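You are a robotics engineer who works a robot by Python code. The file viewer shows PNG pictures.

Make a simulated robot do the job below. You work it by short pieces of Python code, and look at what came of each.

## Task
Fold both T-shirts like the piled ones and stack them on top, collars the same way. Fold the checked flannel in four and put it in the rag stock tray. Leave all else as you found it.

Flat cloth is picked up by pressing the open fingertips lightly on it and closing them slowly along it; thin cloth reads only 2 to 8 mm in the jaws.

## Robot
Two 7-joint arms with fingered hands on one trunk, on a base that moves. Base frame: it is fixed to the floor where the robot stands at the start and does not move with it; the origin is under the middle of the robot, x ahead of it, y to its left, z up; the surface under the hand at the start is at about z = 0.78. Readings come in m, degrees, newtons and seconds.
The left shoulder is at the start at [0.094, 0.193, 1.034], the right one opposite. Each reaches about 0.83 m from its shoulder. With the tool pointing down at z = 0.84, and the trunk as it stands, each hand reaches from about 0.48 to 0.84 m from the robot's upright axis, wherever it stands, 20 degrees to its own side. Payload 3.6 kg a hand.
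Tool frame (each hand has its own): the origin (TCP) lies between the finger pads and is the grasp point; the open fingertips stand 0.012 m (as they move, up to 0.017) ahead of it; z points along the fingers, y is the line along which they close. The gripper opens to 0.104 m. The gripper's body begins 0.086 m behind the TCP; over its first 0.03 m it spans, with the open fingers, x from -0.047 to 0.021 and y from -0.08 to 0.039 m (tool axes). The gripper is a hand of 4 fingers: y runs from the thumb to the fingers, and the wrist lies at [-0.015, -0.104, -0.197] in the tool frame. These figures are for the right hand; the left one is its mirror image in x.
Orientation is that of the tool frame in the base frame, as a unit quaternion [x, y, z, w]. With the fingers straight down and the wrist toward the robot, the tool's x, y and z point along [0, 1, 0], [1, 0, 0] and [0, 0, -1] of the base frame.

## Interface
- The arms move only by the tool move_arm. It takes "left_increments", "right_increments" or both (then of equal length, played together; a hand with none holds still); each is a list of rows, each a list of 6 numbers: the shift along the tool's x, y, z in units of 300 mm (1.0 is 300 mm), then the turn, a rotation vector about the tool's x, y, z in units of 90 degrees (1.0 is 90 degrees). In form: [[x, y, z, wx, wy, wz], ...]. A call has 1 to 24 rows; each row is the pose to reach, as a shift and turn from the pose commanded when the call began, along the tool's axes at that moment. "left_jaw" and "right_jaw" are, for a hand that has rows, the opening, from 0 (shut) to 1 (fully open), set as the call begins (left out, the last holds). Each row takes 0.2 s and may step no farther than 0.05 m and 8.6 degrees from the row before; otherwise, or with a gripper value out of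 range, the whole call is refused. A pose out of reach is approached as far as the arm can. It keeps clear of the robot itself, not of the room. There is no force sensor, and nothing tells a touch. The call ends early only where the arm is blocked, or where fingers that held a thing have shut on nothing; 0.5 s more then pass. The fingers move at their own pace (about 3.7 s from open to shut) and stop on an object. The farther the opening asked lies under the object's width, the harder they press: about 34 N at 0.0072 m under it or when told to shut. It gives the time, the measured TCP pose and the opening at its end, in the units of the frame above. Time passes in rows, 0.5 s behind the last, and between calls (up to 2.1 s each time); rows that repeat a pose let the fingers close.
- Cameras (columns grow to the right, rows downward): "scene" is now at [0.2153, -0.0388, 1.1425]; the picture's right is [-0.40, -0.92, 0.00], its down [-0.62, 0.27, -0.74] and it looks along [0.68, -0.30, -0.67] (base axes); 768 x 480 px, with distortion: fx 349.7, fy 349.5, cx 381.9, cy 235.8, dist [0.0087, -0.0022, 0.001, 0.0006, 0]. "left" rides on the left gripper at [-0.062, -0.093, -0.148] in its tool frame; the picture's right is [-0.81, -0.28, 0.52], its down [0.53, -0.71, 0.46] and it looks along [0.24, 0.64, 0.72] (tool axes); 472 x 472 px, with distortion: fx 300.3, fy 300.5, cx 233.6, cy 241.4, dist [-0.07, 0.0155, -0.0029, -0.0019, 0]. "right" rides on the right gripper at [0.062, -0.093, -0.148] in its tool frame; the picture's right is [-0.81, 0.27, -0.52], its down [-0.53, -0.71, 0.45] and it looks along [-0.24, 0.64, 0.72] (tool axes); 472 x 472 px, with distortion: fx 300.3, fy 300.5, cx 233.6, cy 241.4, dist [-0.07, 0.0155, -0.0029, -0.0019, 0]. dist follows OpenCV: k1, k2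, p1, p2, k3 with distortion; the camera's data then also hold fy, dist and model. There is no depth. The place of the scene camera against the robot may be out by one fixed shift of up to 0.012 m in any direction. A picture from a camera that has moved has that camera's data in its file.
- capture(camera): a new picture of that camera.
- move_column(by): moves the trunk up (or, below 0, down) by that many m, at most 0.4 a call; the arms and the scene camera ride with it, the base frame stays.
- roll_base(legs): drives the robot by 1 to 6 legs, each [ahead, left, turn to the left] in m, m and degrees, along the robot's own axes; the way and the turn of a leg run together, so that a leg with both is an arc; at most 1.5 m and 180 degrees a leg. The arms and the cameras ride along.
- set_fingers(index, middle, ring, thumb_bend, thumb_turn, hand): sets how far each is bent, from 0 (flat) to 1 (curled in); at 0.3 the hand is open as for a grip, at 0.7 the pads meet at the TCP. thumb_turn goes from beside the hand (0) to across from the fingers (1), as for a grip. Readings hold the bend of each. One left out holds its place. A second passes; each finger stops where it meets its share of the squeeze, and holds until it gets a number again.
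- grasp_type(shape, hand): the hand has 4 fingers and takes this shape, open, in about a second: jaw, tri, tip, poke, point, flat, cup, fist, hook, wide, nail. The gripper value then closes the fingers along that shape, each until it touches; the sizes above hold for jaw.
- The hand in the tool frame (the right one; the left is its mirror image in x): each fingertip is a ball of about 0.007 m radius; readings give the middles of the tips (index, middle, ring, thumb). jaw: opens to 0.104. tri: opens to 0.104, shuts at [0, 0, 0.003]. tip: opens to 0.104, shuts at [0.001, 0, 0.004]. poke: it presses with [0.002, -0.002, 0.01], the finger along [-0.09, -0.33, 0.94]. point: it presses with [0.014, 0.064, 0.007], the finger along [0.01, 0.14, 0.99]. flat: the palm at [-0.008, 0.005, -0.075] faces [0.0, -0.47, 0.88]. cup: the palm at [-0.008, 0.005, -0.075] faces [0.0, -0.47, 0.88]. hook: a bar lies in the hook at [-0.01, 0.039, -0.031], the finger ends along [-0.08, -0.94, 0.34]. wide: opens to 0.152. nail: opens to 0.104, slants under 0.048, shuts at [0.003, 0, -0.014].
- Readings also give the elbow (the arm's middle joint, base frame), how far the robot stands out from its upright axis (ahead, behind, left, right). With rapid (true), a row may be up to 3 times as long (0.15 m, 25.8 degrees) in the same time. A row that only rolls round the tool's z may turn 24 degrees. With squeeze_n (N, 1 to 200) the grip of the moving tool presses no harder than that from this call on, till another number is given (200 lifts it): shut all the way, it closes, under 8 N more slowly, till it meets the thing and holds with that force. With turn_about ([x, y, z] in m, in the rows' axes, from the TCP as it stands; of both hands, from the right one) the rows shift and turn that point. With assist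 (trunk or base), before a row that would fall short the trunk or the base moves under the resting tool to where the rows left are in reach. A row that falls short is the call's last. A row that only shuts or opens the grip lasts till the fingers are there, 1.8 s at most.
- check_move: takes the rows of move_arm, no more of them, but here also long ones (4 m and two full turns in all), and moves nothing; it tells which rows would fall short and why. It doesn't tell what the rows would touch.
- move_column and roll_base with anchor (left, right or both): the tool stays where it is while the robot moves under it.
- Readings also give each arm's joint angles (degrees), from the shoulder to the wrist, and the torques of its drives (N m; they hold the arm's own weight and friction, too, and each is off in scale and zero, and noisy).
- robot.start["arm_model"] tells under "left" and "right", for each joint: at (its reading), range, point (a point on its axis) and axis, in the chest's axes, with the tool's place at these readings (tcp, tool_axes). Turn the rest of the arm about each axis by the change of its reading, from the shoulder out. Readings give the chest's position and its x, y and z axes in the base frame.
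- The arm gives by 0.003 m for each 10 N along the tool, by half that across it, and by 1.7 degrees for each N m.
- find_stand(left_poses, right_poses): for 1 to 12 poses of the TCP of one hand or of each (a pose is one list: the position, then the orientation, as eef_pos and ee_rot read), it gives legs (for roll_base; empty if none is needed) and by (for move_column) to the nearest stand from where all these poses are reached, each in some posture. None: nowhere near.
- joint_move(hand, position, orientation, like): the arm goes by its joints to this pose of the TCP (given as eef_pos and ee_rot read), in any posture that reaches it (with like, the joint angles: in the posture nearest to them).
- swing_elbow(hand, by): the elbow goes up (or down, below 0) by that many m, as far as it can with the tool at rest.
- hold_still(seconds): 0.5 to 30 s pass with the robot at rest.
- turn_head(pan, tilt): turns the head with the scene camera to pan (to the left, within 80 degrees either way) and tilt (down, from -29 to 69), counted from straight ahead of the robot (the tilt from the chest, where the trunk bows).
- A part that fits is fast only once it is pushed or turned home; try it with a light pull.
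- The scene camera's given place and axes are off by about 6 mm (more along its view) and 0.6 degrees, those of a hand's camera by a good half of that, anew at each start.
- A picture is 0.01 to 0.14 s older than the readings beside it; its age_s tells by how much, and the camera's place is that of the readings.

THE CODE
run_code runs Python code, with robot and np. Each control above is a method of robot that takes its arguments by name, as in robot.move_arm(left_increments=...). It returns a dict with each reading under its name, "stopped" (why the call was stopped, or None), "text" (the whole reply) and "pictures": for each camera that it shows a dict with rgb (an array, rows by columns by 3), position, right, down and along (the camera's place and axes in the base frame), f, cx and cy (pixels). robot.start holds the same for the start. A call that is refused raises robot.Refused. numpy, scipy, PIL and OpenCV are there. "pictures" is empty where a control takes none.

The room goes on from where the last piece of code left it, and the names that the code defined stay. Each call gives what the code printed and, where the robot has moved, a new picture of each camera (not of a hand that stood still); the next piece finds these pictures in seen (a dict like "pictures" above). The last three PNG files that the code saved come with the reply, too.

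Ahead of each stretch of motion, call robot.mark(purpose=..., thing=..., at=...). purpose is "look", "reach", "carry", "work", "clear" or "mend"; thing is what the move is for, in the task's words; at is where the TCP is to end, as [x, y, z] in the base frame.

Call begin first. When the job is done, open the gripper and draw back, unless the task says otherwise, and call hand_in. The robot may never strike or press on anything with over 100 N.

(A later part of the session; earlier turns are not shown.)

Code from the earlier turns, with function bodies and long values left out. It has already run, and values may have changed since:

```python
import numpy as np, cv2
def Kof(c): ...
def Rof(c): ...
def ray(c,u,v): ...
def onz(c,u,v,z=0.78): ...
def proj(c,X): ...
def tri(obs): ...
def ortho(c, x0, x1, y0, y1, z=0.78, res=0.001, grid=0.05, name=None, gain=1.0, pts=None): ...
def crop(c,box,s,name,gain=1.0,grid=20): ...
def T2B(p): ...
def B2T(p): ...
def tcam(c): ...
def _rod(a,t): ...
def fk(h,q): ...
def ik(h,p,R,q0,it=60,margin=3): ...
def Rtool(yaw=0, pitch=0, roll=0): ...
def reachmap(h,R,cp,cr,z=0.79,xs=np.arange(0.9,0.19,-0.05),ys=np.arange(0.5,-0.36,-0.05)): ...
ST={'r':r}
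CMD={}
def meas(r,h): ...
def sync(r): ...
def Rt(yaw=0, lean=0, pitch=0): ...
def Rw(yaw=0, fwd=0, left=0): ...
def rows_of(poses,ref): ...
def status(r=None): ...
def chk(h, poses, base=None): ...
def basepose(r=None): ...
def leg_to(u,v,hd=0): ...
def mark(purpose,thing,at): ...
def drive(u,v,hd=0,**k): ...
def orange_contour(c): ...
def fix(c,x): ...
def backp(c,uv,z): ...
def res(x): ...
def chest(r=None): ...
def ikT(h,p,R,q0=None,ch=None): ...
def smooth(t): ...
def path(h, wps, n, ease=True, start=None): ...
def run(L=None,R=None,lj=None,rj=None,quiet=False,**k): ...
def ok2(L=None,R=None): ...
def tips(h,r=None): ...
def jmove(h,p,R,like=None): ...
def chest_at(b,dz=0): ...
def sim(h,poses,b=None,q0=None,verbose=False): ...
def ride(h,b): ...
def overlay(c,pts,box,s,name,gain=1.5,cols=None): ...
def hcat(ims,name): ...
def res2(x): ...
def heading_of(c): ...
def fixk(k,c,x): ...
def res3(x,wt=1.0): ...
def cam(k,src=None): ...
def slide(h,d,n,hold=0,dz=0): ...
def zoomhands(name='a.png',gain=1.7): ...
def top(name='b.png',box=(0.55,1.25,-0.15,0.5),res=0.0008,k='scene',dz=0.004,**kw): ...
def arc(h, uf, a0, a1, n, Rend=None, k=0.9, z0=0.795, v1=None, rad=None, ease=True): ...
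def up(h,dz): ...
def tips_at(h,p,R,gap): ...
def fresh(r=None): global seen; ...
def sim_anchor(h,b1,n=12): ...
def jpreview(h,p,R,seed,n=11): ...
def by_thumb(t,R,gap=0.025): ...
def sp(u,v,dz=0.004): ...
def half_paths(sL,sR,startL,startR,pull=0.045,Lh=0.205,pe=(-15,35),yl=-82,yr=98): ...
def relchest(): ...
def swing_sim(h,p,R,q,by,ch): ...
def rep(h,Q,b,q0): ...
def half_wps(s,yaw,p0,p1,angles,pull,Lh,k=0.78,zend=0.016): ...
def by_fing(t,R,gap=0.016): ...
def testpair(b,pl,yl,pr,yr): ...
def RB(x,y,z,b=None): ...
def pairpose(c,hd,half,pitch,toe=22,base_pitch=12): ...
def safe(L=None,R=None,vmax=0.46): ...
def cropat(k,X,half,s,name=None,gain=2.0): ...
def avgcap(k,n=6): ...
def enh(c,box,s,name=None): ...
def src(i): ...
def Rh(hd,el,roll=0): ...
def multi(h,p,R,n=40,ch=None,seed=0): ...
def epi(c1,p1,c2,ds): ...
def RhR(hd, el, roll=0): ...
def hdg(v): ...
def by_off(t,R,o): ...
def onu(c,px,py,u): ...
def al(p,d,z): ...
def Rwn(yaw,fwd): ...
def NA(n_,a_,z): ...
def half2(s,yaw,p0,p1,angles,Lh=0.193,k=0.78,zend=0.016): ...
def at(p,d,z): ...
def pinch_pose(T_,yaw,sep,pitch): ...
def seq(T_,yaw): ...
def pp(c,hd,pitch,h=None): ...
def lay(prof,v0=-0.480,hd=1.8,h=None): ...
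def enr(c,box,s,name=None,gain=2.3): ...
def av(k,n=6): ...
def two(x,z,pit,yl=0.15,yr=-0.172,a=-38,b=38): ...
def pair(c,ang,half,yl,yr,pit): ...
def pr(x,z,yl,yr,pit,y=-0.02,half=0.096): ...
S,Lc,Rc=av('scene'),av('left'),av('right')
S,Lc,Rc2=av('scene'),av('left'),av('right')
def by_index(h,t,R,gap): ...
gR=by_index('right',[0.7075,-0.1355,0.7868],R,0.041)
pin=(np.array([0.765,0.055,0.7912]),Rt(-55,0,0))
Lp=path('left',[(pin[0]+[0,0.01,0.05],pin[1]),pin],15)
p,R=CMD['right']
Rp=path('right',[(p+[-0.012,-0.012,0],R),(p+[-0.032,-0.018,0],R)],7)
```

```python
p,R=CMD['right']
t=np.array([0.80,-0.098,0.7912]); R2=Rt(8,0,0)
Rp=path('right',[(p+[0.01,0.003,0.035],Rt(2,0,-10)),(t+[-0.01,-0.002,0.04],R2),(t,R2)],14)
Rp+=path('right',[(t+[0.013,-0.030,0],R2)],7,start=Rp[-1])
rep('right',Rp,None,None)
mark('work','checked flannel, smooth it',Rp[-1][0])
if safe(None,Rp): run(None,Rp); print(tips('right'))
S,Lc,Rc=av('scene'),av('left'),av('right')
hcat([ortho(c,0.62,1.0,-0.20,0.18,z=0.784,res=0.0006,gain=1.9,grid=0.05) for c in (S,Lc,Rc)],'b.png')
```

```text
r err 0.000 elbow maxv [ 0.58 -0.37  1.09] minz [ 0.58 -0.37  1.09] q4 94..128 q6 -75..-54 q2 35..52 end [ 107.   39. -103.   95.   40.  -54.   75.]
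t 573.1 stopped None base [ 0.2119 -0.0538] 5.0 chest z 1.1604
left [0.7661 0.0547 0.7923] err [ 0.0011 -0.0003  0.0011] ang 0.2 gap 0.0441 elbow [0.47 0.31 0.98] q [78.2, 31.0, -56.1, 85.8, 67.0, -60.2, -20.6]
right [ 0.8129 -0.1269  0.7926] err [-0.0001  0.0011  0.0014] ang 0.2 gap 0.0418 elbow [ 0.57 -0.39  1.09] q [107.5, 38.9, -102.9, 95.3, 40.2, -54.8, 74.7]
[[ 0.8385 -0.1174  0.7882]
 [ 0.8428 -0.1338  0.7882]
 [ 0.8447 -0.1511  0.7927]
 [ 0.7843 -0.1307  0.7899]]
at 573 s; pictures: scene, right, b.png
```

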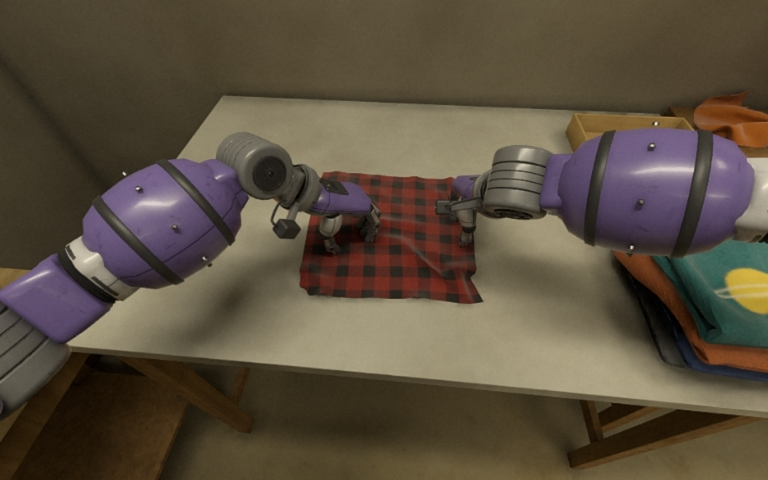

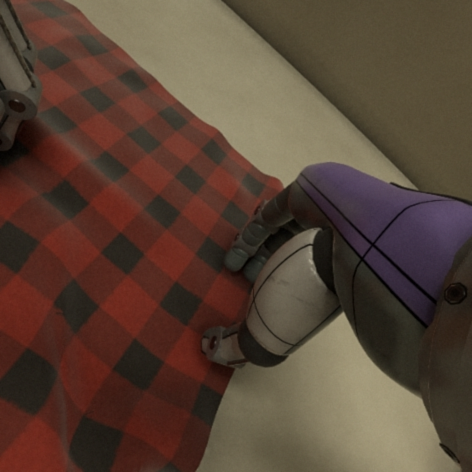

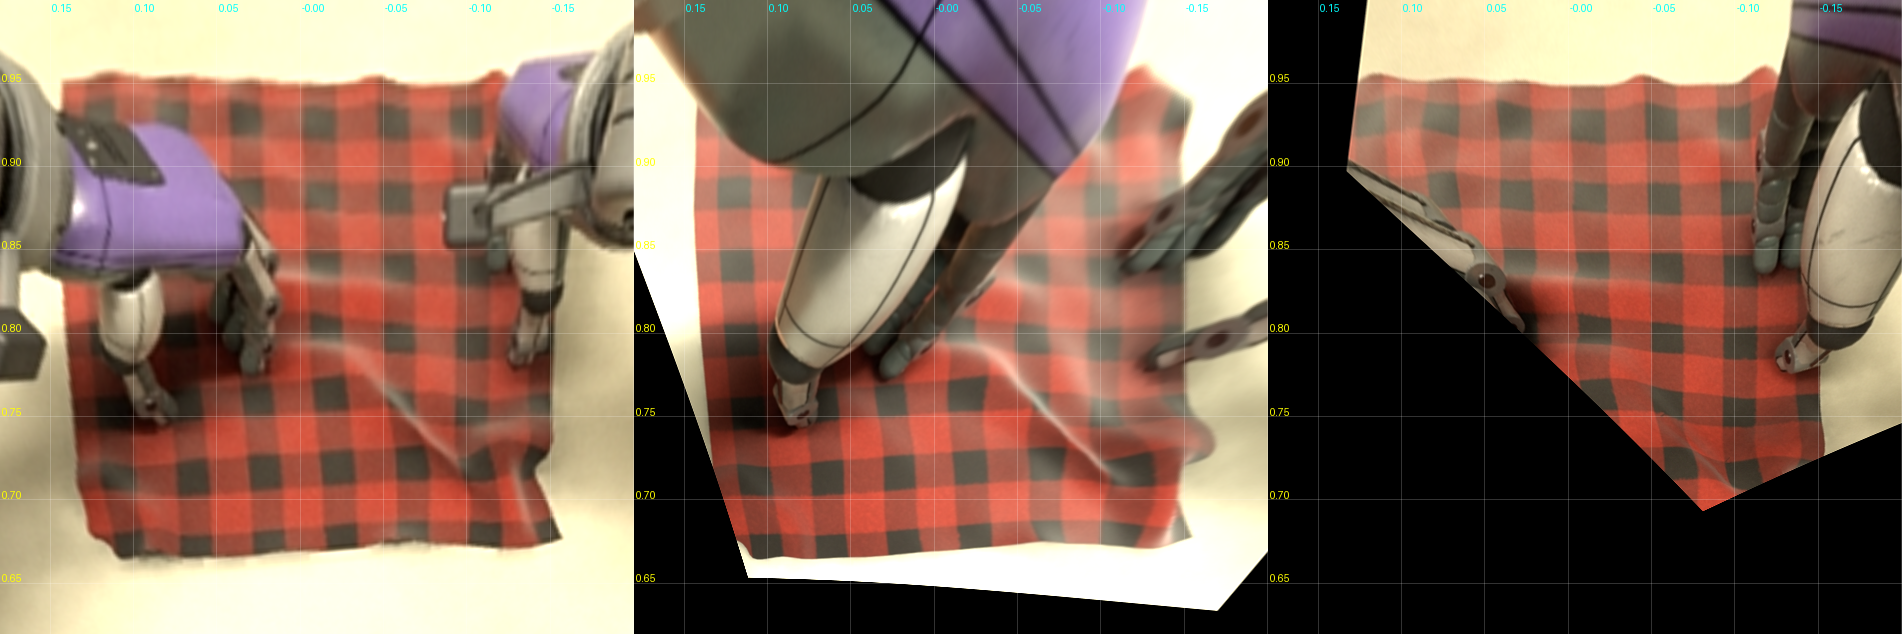

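```python
gL=(np.array([0.918,0.120,0.7903]),Rt(-3,0,0)); gR=(np.array([0.917,-0.121,0.7905]),Rt(3,0,0))
pl,Rl=CMD['left']; pr_,Rr=CMD['right']
Lp=path('left',[(pl+[0.01,0.005,0.035],Rt(-48,0,0)),(gL[0]+[-0.005,0,0.04],gL[1])],12)
Rp=path('right',[(pr_+[0.008,0,0.03],Rr),(gR[0]+[-0.005,0,0.04],gR[1])],12)
rep('left',Lp,None,None); rep('right',Rp,None,None)
mark('reach','checked flannel, far corners',gL[0])
if safe(Lp,Rp): run(Lp,Rp,0.39,0.39)
S,Lc,Rc=av('scene'),av('left'),av('right')
P_=[t for t in tips_at('left',*gL,0.041)]+[t for t in tips_at('right',*gR,0.041)]
hcat([ortho(c,0.84,1.0,-0.20,0.18,z=0.784,res=0.0006,gain=1.9,grid=0.05,pts=P_) for c in (S,Lc,Rc)],'b.png')
hcat([enr(Lc,(190,230,370,400),4,gain=2.2),enr(Rc,(100,230,280,400),4,gain=2.2)],'a.png')
```

```text
l err 0.000 elbow maxv [0.48 0.31 0.99] minz [0.48 0.31 0.98] q4 56..89 q6 -63..-60 q2 16..31 end [ 91.  16. -53.  56.  37. -61.  24.]
r err 0.000 elbow maxv [ 0.6  -0.33  1.1 ] minz [ 0.57 -0.39  1.09] q4 67..96 q6 -56..-51 q2 26..39 end [ 111.   27. -100.   68.   56.  -51.   60.]
t 576.1 stopped None base [ 0.2119 -0.0538] 5.0 chest z 1.1622
left [0.9138 0.1197 0.8301] err [ 0.0008 -0.0003 -0.0002] ang 0.3 gap 0.0397 elbow [0.54 0.23 1.02] q [90.3, 16.0, -52.5, 55.9, 37.4, -60.5, 23.2]
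right [ 0.9123 -0.1212  0.8305] err [ 0.0003 -0.0002  0.    ] ang 0.2 gap 0.04 elbow [ 0.6  -0.33  1.11] q [111.4, 26.6, -100.6, 67.7, 55.8, -50.7, 60.0]
at 576 s; pictures: scene, right, left, b.png, a.png
```

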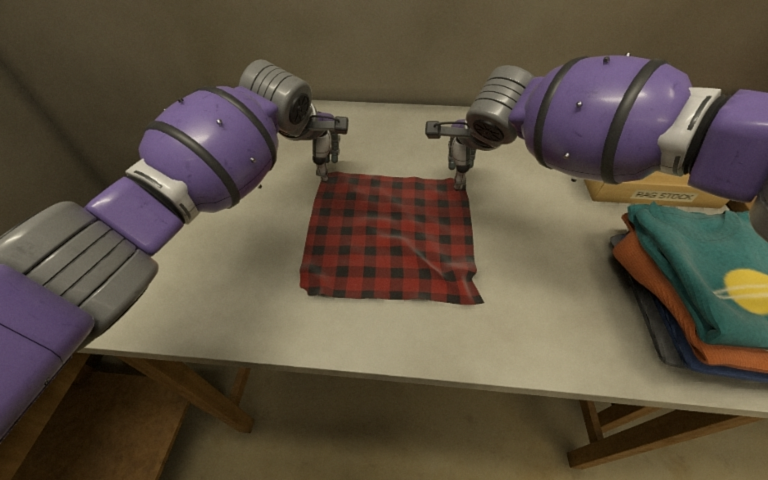

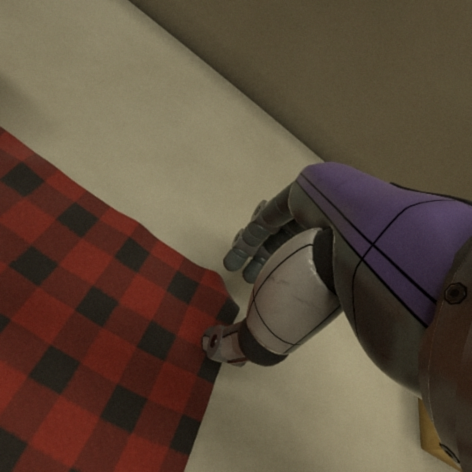

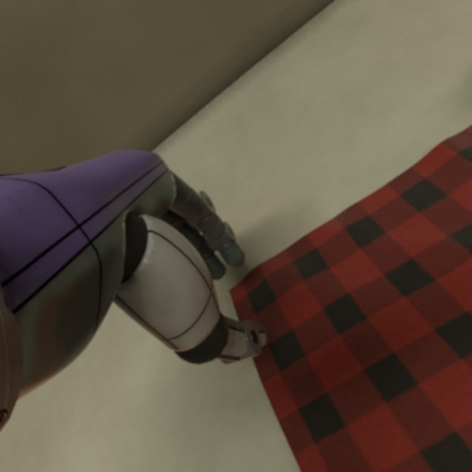

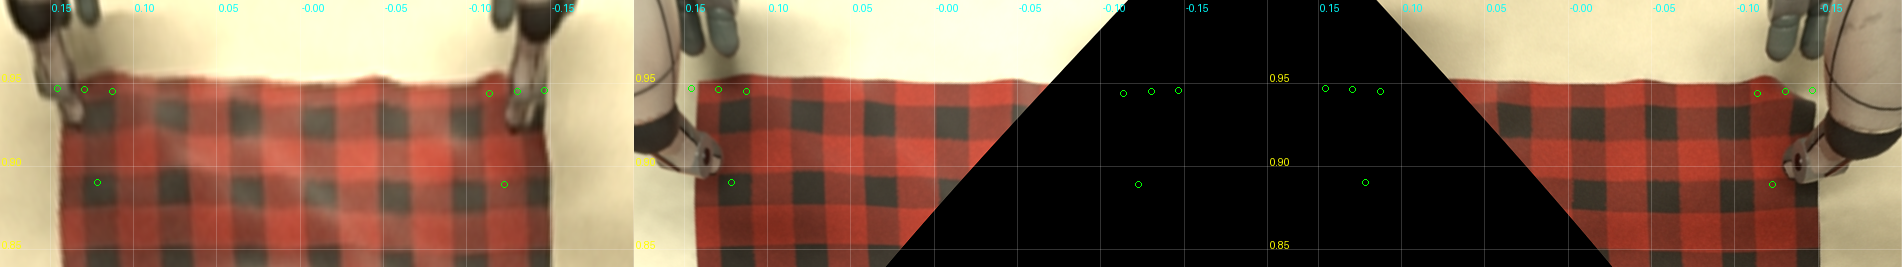

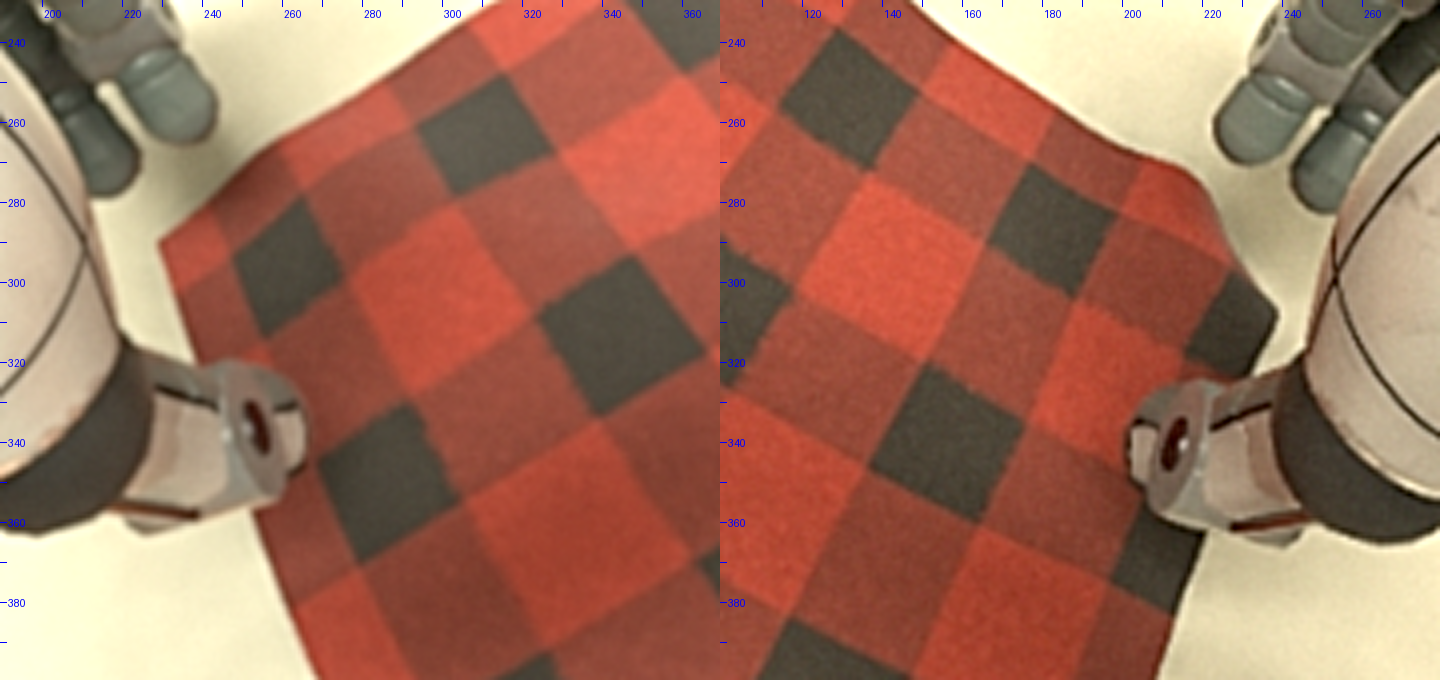

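```python
gR=(np.array([0.915,-0.119,0.7903]),Rt(3,0,0)); gL=(np.array([0.917,0.120,0.7901]),Rt(-3,0,0))
Lp=path('left',[gL],5); Rp=path('right',[gR],5)
if safe(Lp,Rp):
    run(Lp,Rp,quiet=True); print(tips('left'),tips('right'))
    run(slide('left',0.002,6,3,dz=-0.0003),slide('right',0.002,6,3,dz=-0.0003),0,0); print(ST['r']['left_fingertips'],ST['r']['right_fingertips'])
fresh(); hcat([enr(cam('left'),(190,230,370,400),4,gain=2.2),enr(cam('right'),(100,230,280,400),4,gain=2.2)],'a.png')
```

```text
[[0.9443 0.1118 0.7882]
 [0.9446 0.1292 0.789 ]
 [0.9476 0.1455 0.7923]
 [0.8892 0.1221 0.7892]] [[ 0.9413 -0.1119  0.7886]
 [ 0.9425 -0.1285  0.7886]
 [ 0.9448 -0.1458  0.7928]
 [ 0.8872 -0.1211  0.789 ]]
t 581.6 stopped None base [ 0.2119 -0.0539] 5.0 chest z 1.1623
left [0.9192 0.119  0.7925] err [ 0.0002 -0.0009  0.0027] ang 0.5 gap 0.0 elbow [0.54 0.22 1.01] q [88.9, 12.8, -52.5, 47.4, 36.8, -53.7, 20.5]
right [ 0.9169 -0.1188  0.7931] err [-0.0001  0.0001  0.0031] ang 0.3 gap 0.0 elbow [ 0.6  -0.31  1.08] q [106.9, 23.5, -100.3, 61.2, 53.8, -46.7, 59.2]
[[-0.0061, 0.0024, 0.004], [0.0107, 0.0007, 0.0037], [0.0262, 0.0, -0.0005], [0.0001, -0.0098, 0.0027]] [[0.0072, 0.0028, 0.0041], [-0.0104, 0.0023, 0.003], [-0.0274, 0.0002, 0.0007], [0.0016, -0.0075, 0.0042]]
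at 582 s; pictures: scene, right, left, a.png
```

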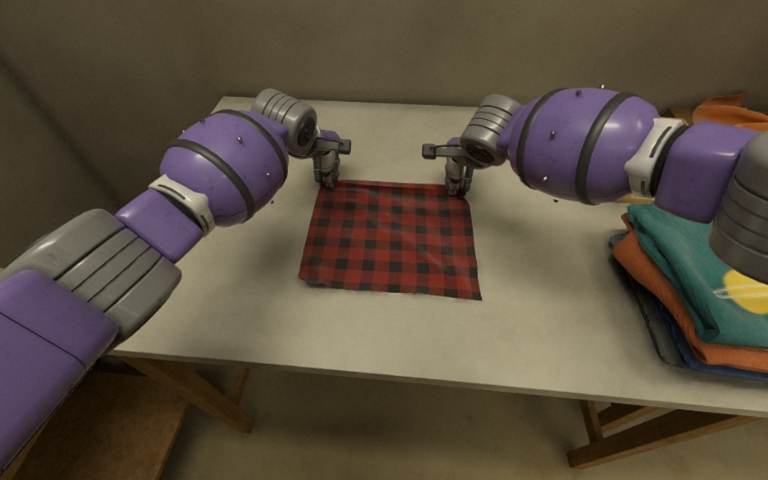

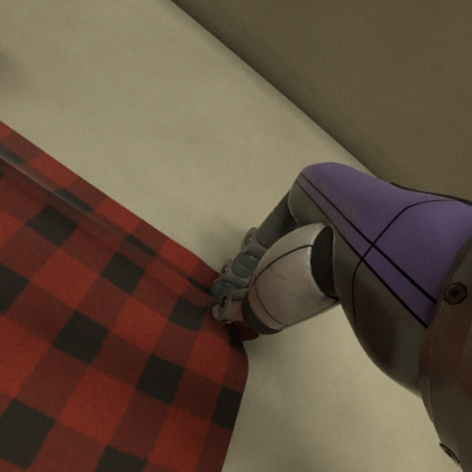

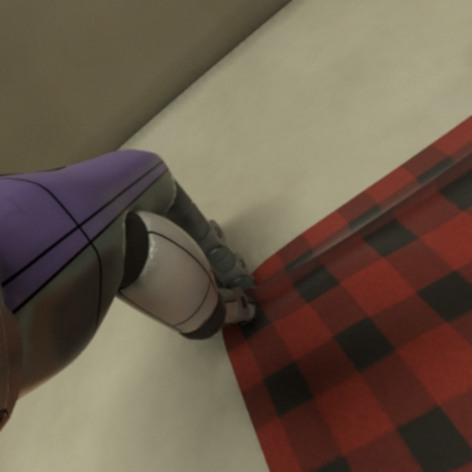

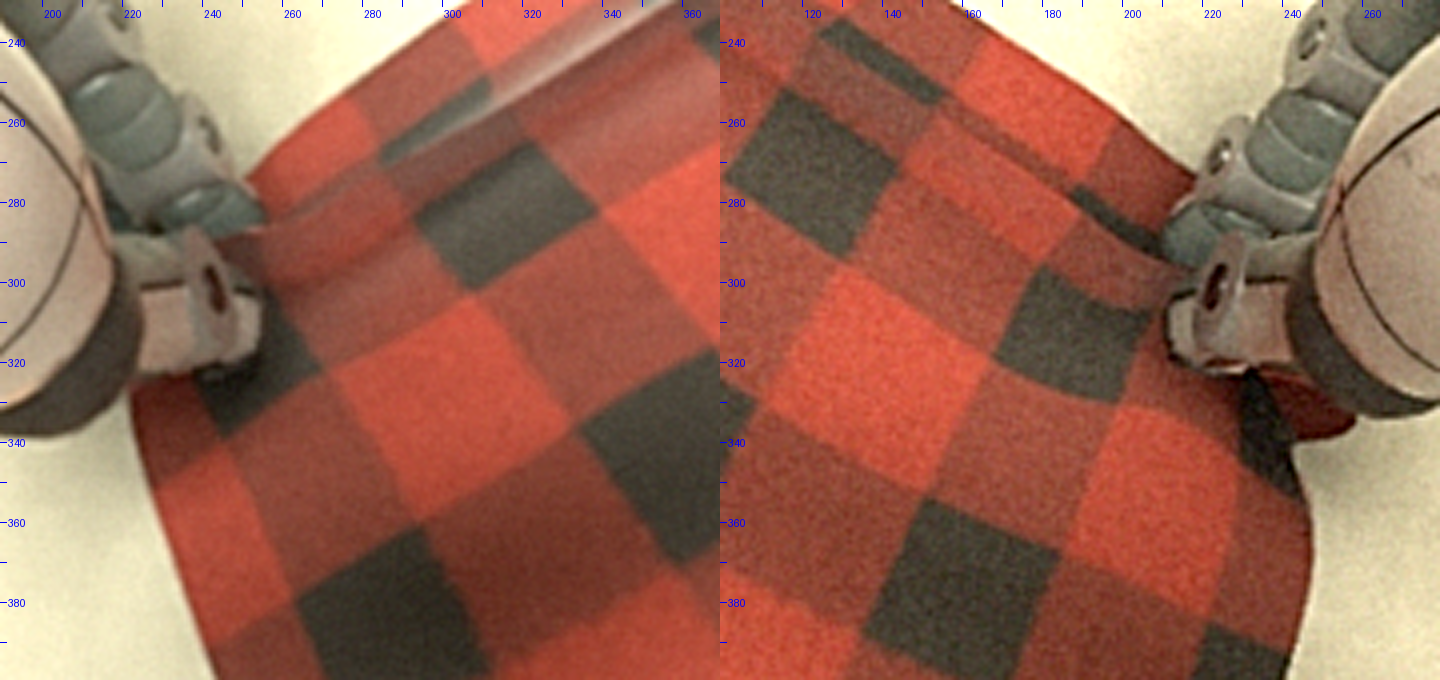

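```python
def ft(u,z,pit,v=0.0,half=0.120): return (np.array([u+0.001,v+half,z]),Rt(-3,0,pit)),(np.array([u-0.001,v-half,z]),Rt(3,0,pit))
W=[ft(0.905,0.88,4),ft(0.91,0.98,9),ft(0.935,1.055,12)]
Lp=path('left',[w[0] for w in W],14); Rp=path('right',[w[1] for w in W],14)
rep('left',Lp,None,None); rep('right',Rp,None,None)
mark('work','checked flannel, first fold',Lp[-1][0])
if safe(Lp,Rp): run(Lp,Rp)
fresh(); enr(cam('scene'),(250,20,530,260),4,'b.png',gain=2.0)
```

```text
l err 0.000 elbow maxv [0.54 0.27 1.06] minz [0.53 0.23 1.01] q4 49..74 q6 -74..-55 q2 13..22 end [106.  19. -47.  67.  39. -74.  25.]
r err 0.000 elbow maxv [ 0.6  -0.31  1.09] minz [ 0.6  -0.31  1.09] q4 63..83 q6 -63..-47 q2 24..33 end [130.  31. -93.  77.  59. -63.  57.]
t 584.8 stopped None base [ 0.2119 -0.0538] 5.0 chest z 1.1616
left [0.9364 0.1192 1.0551] err [ 0.0004 -0.0008  0.0001] ang 0.2 gap 0.0 elbow [0.56 0.25 1.1 ] q [106.6, 19.0, -48.0, 66.9, 39.7, -73.6, 25.2]
right [ 0.9339 -0.1201  1.0549] err [-0.0001 -0.0001 -0.0001] ang 0.1 gap 0.0 elbow [ 0.59 -0.35  1.2 ] q [129.9, 31.2, -93.3, 77.4, 59.0, -63.2, 56.9]
at 585 s; pictures: scene, right, left, b.png
```

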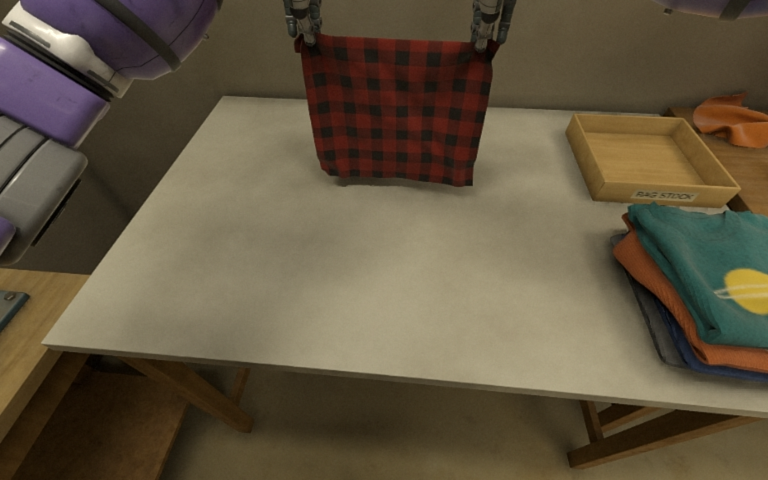

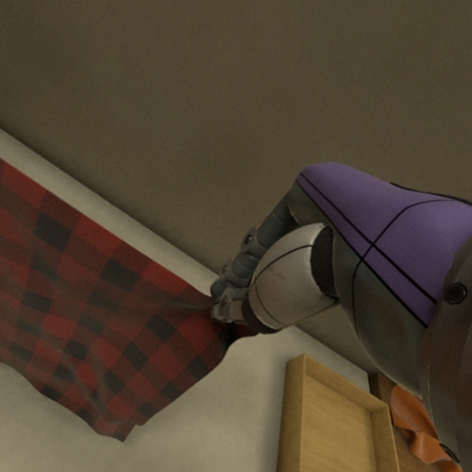

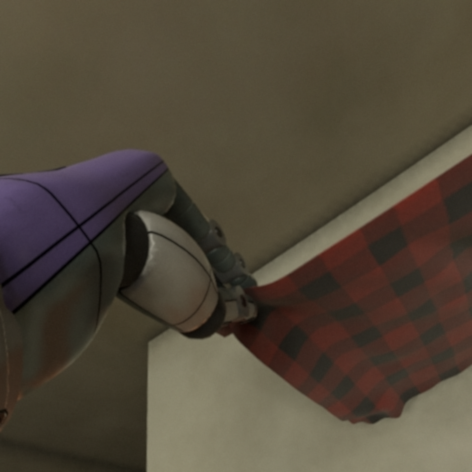

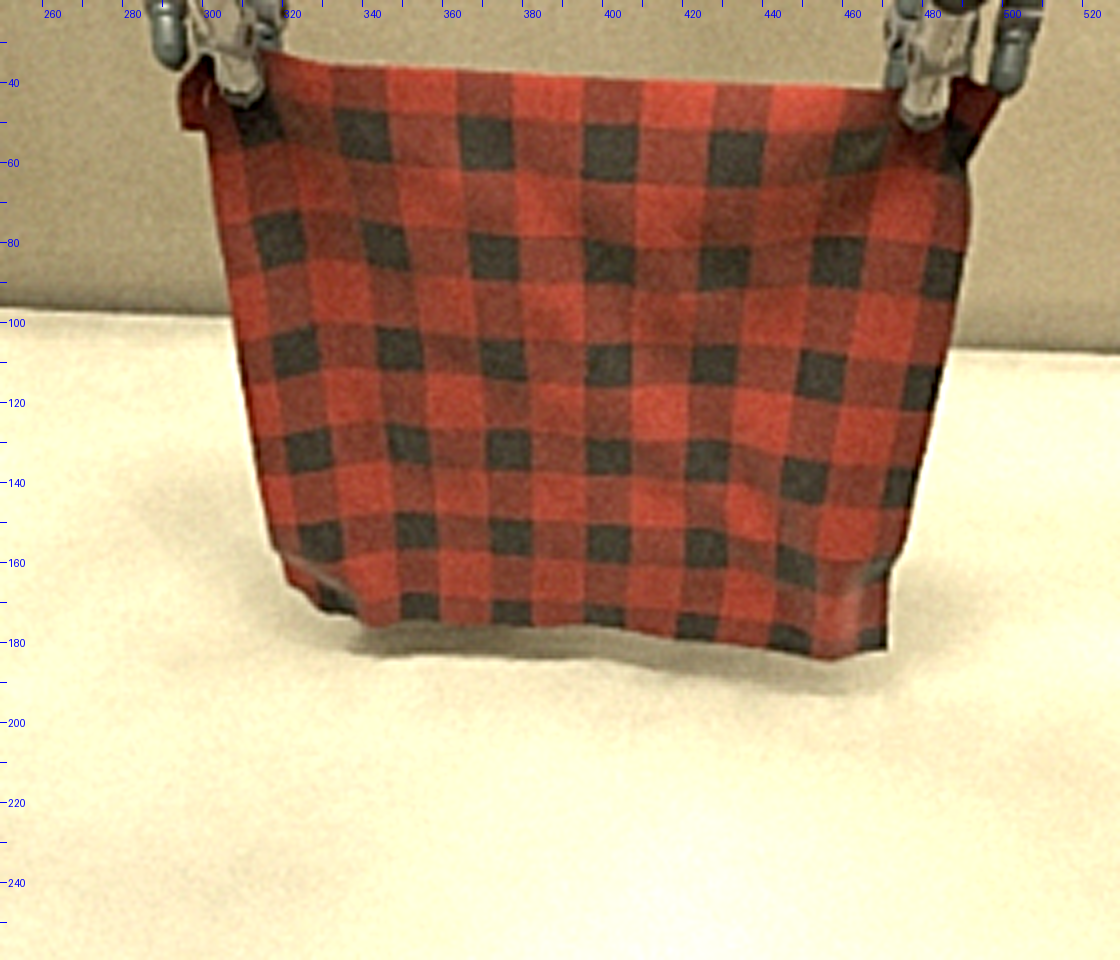

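```python
S,Lc,Rc=cam('scene'),cam('left'),cam('right')
Cb,e=tri([(S,471,182),(Rc,122,442)]); print(Cb,e,tri([(S,341,176),(Lc,398,417)]))
zt=1.055-(Cb[2]-0.781); print('touch',zt)
W=[ft(0.94,zt+0.006,12),ft(0.915,zt-0.018,11),ft(0.85,zt-0.075,8),ft(0.785,zt-0.128,5)]
Lp=path('left',[w[0] for w in W],14); Rp=path('right',[w[1] for w in W],14)
rep('left',Lp,None,None); rep('right',Rp,None,None)
if 1.0<zt<1.05 and safe(Lp,Rp): run(Lp,Rp)
S,Lc,Rc=av('scene'),av('left'),av('right')
hcat([ortho(c,0.72,1.0,-0.20,0.18,z=0.784,res=0.0006,gain=1.9,grid=0.05) for c in (S,Lc,Rc)],'b.png')
```

```text
[ 0.9008 -0.1485  0.8239] [0.0007, 0.0007] (array([0.9051, 0.0933, 0.8173]), [0.001, 0.001])
touch 1.012132017936441
l err 0.000 elbow maxv [0.46 0.33 0.99] minz [0.46 0.33 0.99] q4 66..106 q6 -77..-69 q2 19..36 end [ 79.  37. -51. 106.  32. -78.  44.]
r err 0.000 elbow maxv [ 0.59 -0.35  1.19] minz [ 0.57 -0.41  1.13] q4 76..112 q6 -69..-60 q2 31..43 end [ 116.   43. -101.  112.   40.  -70.   85.]
t 589.8 stopped None base [ 0.2119 -0.0538] 5.0 chest z 1.1604
left [0.786  0.1199 0.8834] err [ 0.     -0.0001 -0.0007] ang 0.3 gap 0.0 elbow [0.46 0.33 0.99] q [78.4, 36.7, -50.6, 106.6, 31.8, -77.9, 44.0]
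right [ 0.7838 -0.1199  0.8838] err [-0.0002  0.0001 -0.0003] ang 0.2 gap 0.0 elbow [ 0.57 -0.41  1.14] q [117.3, 42.8, -102.4, 112.4, 40.1, -69.6, 85.6]
at 590 s; pictures: scene, right, left, b.png
```

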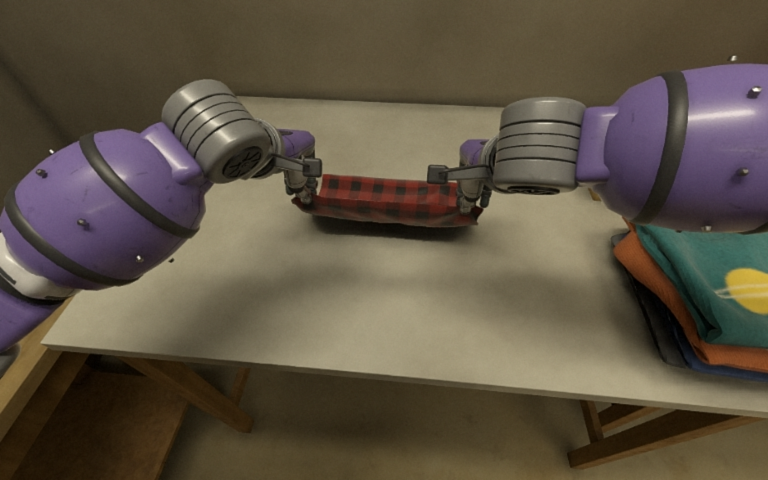

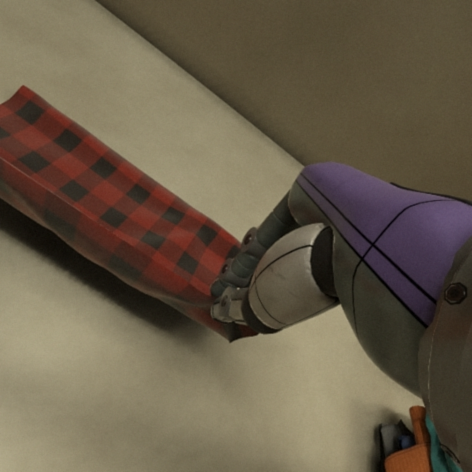

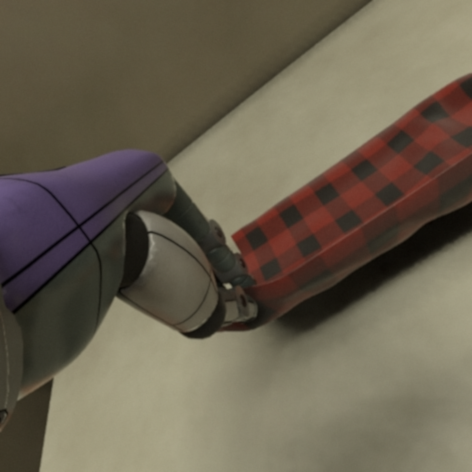

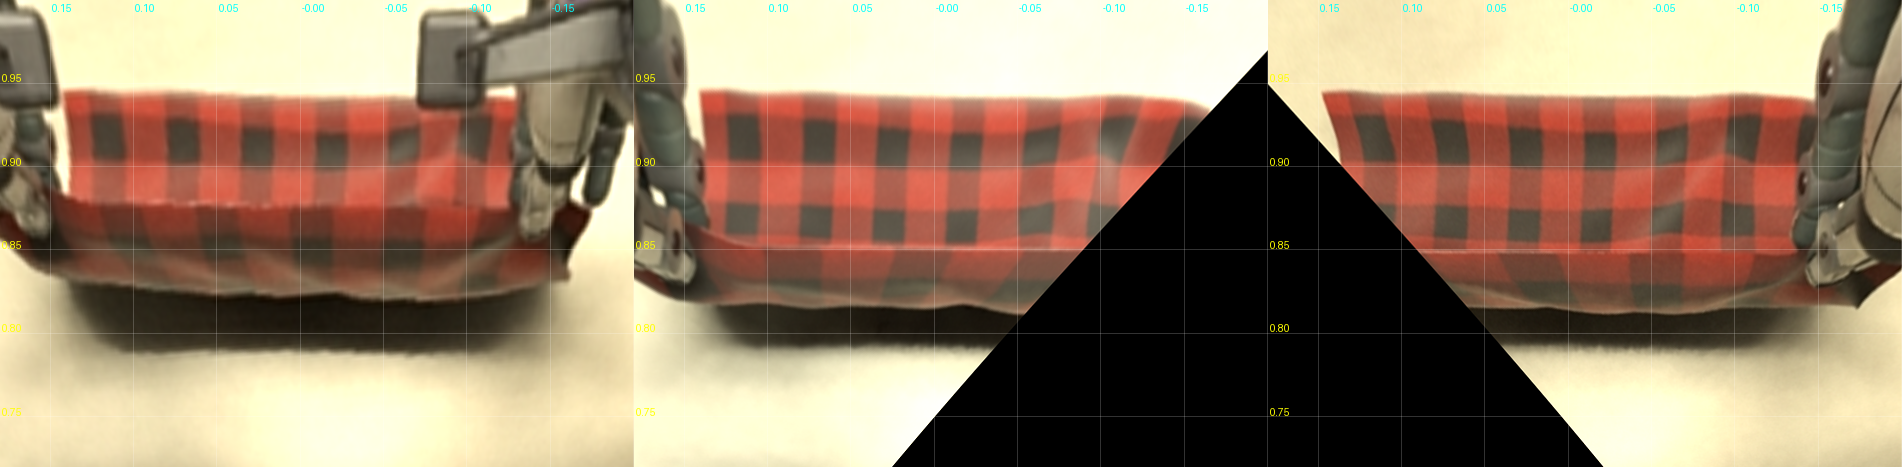

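```python
W=[ft(0.86,0.965,5),ft(0.935,1.04,6),ft(0.945,1.03,6),ft(0.94,1.008,5)]
Lp=path('left',[w[0] for w in W],14); Rp=path('right',[w[1] for w in W],14)
W=[ft(0.89,1.002,2),ft(0.85,0.985,0)]
Lp+=path('left',[w[0] for w in W],8,start=Lp[-1]); Rp+=path('right',[w[1] for w in W],8,start=Rp[-1])
rep('left',Lp,None,None); rep('right',Rp,None,None)
mark('mend','checked flannel, first fold',Lp[-1][0])
if safe(Lp,Rp): run(Lp,Rp)
S,Lc,Rc=av('scene'),av('left'),av('right')
enr(S,(250,60,530,280),4,'b.png',gain=2.0)
```

```text
l err 0.000 elbow maxv [0.47 0.33 1.  ] minz [0.47 0.33 1.  ] q4 54..105 q6 -86..-72 q2 14..35 end [ 97.  26. -48.  85.  43. -87.  32.]
r err 0.000 elbow maxv [ 0.6  -0.33  1.2 ] minz [ 0.57 -0.41  1.14] q4 67..111 q6 -69..-61 q2 26..42 end [128.  37. -96.  93.  64. -70.  64.]
t 594.7 stopped None base [ 0.2119 -0.0539] 5.0 chest z 1.1613
left [0.8515 0.1199 0.9844] err [ 0.0005 -0.0001 -0.0006] ang 0.4 gap 0.0 elbow [0.53 0.29 1.06] q [97.4, 26.4, -48.7, 85.0, 43.8, -86.3, 32.8]
right [ 0.8496 -0.1197  0.9843] err [ 0.0006  0.0003 -0.0007] ang 0.2 gap 0.0 elbow [ 0.58 -0.38  1.18] q [127.1, 37.1, -95.6, 93.1, 63.2, -70.1, 64.3]
at 595 s; pictures: scene, right, left, b.png
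```

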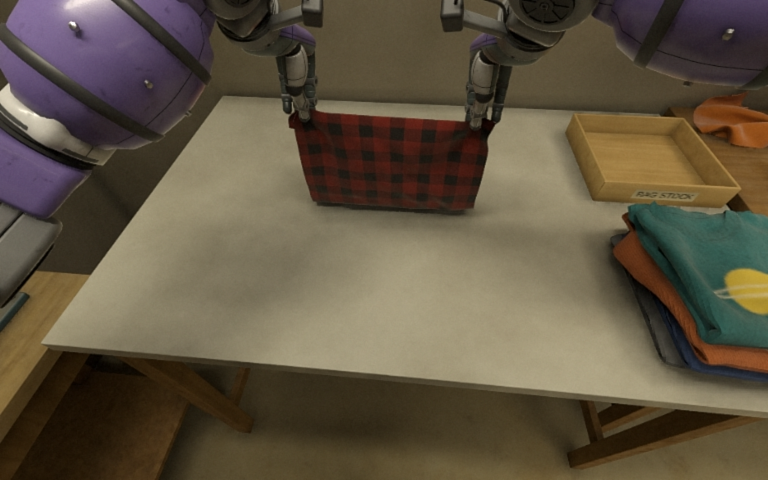

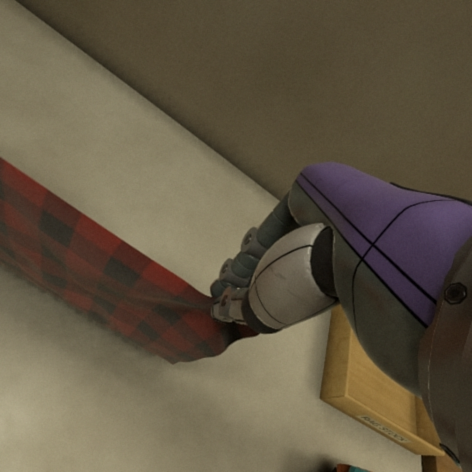

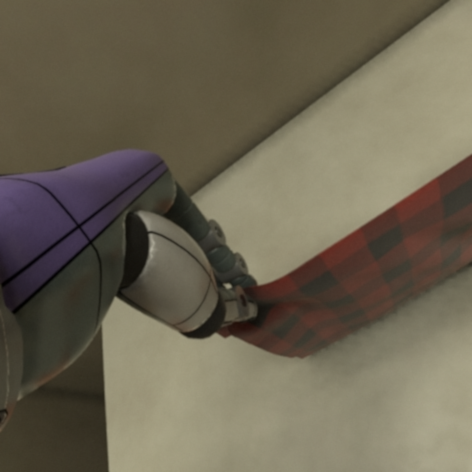

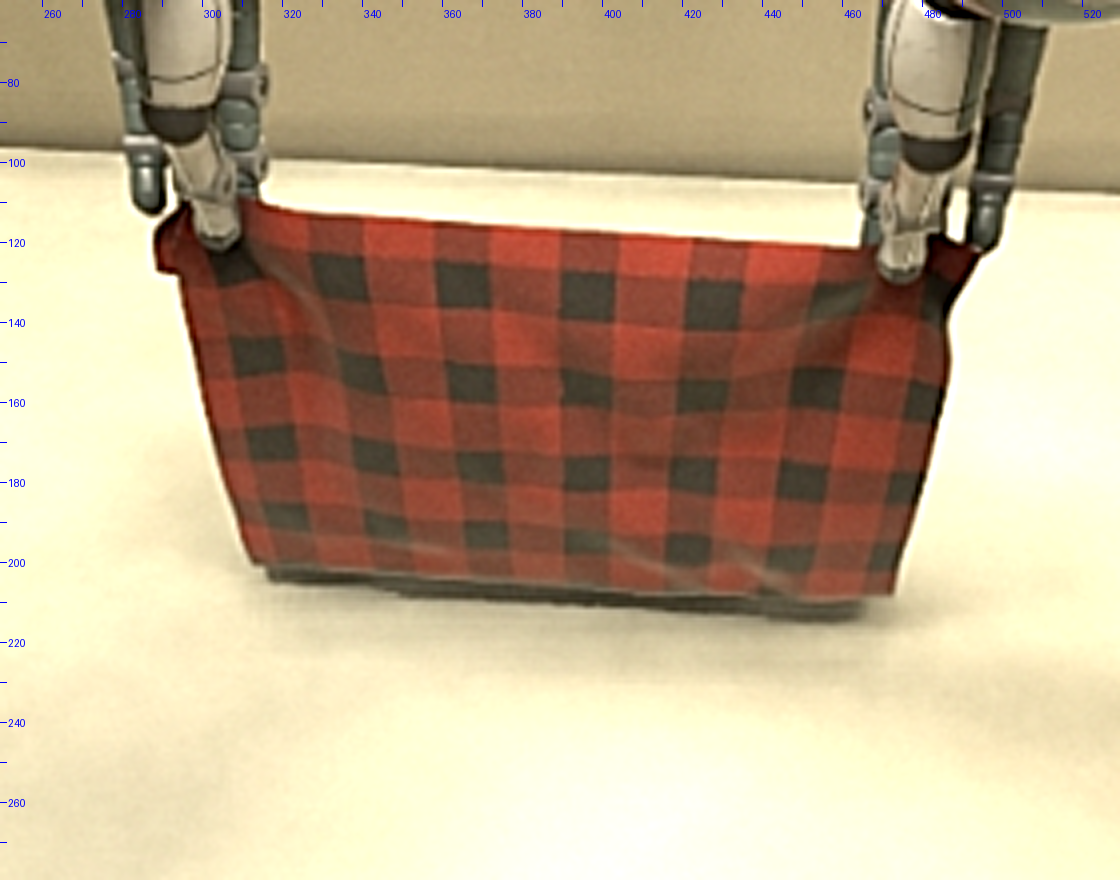

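```python
W=[ft(0.80,0.94,0),ft(0.755,0.885,0)]
Lp=path('left',[w[0] for w in W],9); Rp=path('right',[w[1] for w in W],9)
mark('work','checked flannel, first fold',[0.86,0.12,0.795])
if safe(Lp,Rp): run(Lp,Rp)
S,Lc,Rc=av('scene'),av('left'),av('right')
hcat([ortho(c,0.72,1.0,-0.20,0.18,z=0.784,res=0.0006,gain=1.9,grid=0.05) for c in (S,Lc,Rc)],'b.png')
```

```text
t 597.5 stopped None base [ 0.212  -0.0539] 5.0 chest z 1.1617
left [0.7563 0.1199 0.884 ] err [ 0.0003 -0.0001 -0.001 ] ang 0.4 gap 0.0 elbow [0.46 0.34 1.  ] q [78.9, 38.2, -50.9, 110.0, 36.7, -83.4, 45.2]
right [ 0.7539 -0.1193  0.885 ] err [-0.0001  0.0007  0.    ] ang 0.2 gap 0.0 elbow [ 0.56 -0.41  1.14] q [117.7, 43.9, -101.4, 116.0, 45.5, -72.3, 84.8]
at 598 s; pictures: scene, right, left, b.png
```

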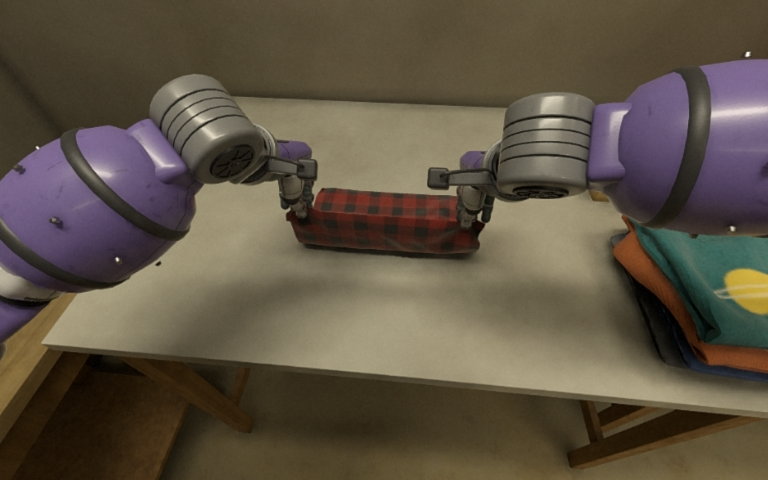

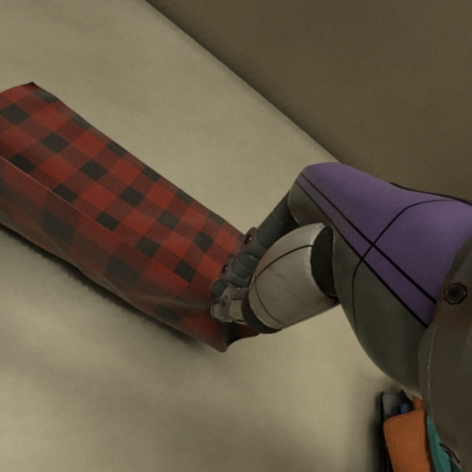

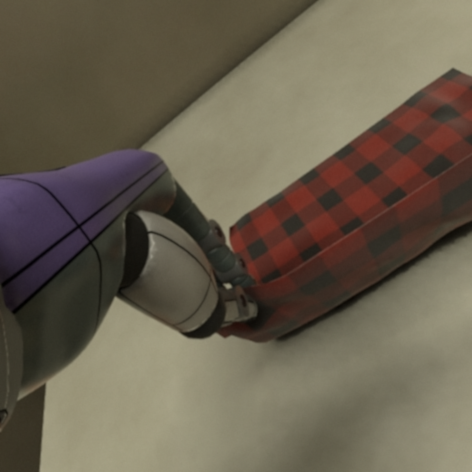

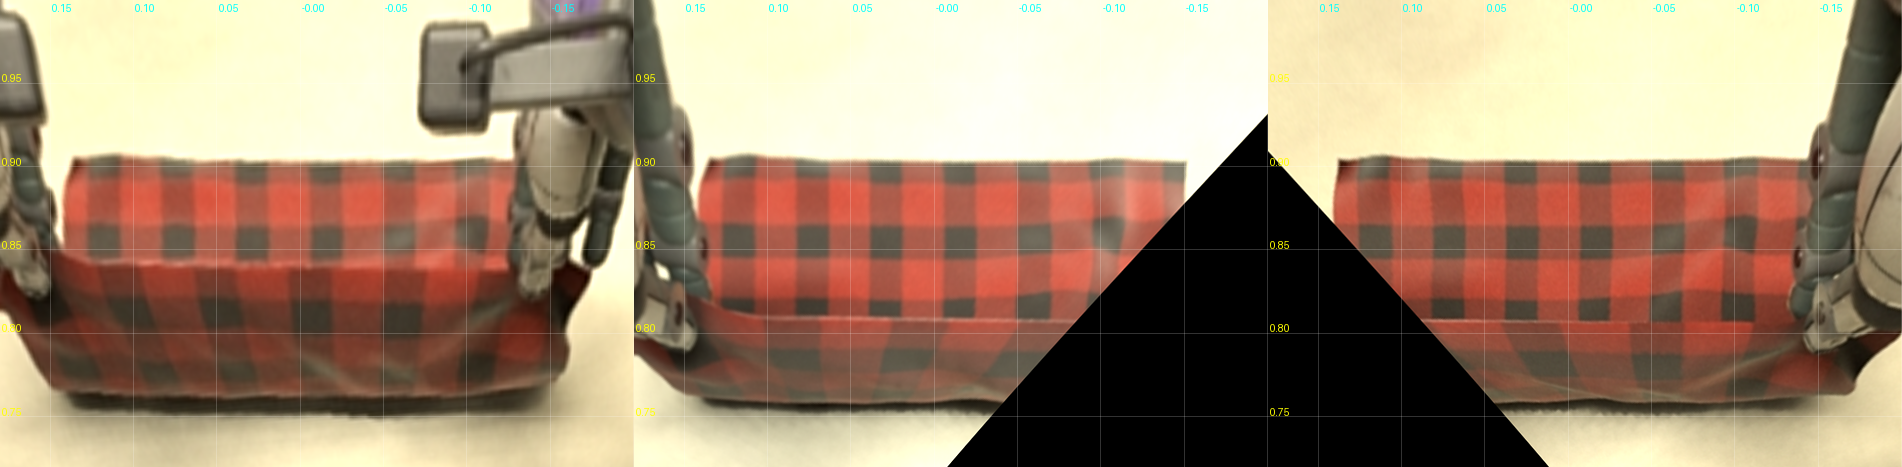

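```python
W=[ft(0.79,0.87,0,-0.001),ft(0.83,0.832,0,-0.001),ft(0.850,0.7935,0,-0.001)]
Lp=path('left',[w[0] for w in W],12); Rp=path('right',[w[1] for w in W],12)
mark('work','checked flannel, first fold',Lp[-1][0])
if safe(Lp,Rp):
    run(Lp,Rp); print(tips('left'),tips('right'))
    fresh(); i1=hcat([enr(cam('left'),(190,200,400,400),4,gain=2.2),enr(cam('right'),(70,200,280,400),4,gain=2.2)],'a.png')
    top('b.png',(0.72,1.0,-0.20,0.18),0.0005)
```

```text
t 600.3 stopped None base [ 0.2119 -0.0538] 5.0 chest z 1.1616
left [0.8514 0.1184 0.795 ] err [ 0.0004 -0.0006  0.0015] ang 0.3 gap 0.0 elbow [0.49 0.28 0.98] q [80.2, 24.9, -53.9, 76.5, 32.6, -64.0, 33.7]
right [ 0.8491 -0.1206  0.7953] err [0.0001 0.0004 0.0018] ang 0.2 gap 0.0 elbow [ 0.58 -0.36  1.09] q [108.8, 33.1, -103.7, 85.1, 44.0, -54.1, 75.4]
[[0.8552 0.1121 0.7912]
 [0.8523 0.1289 0.7923]
 [0.8527 0.1446 0.7954]
 [0.8429 0.119  0.7932]] [[ 0.8515 -0.1132  0.7912]
 [ 0.8519 -0.1308  0.7923]
 [ 0.8507 -0.1479  0.7945]
 [ 0.8424 -0.1199  0.7923]]
at 600 s; pictures: scene, right, left, a.png, b.png
```

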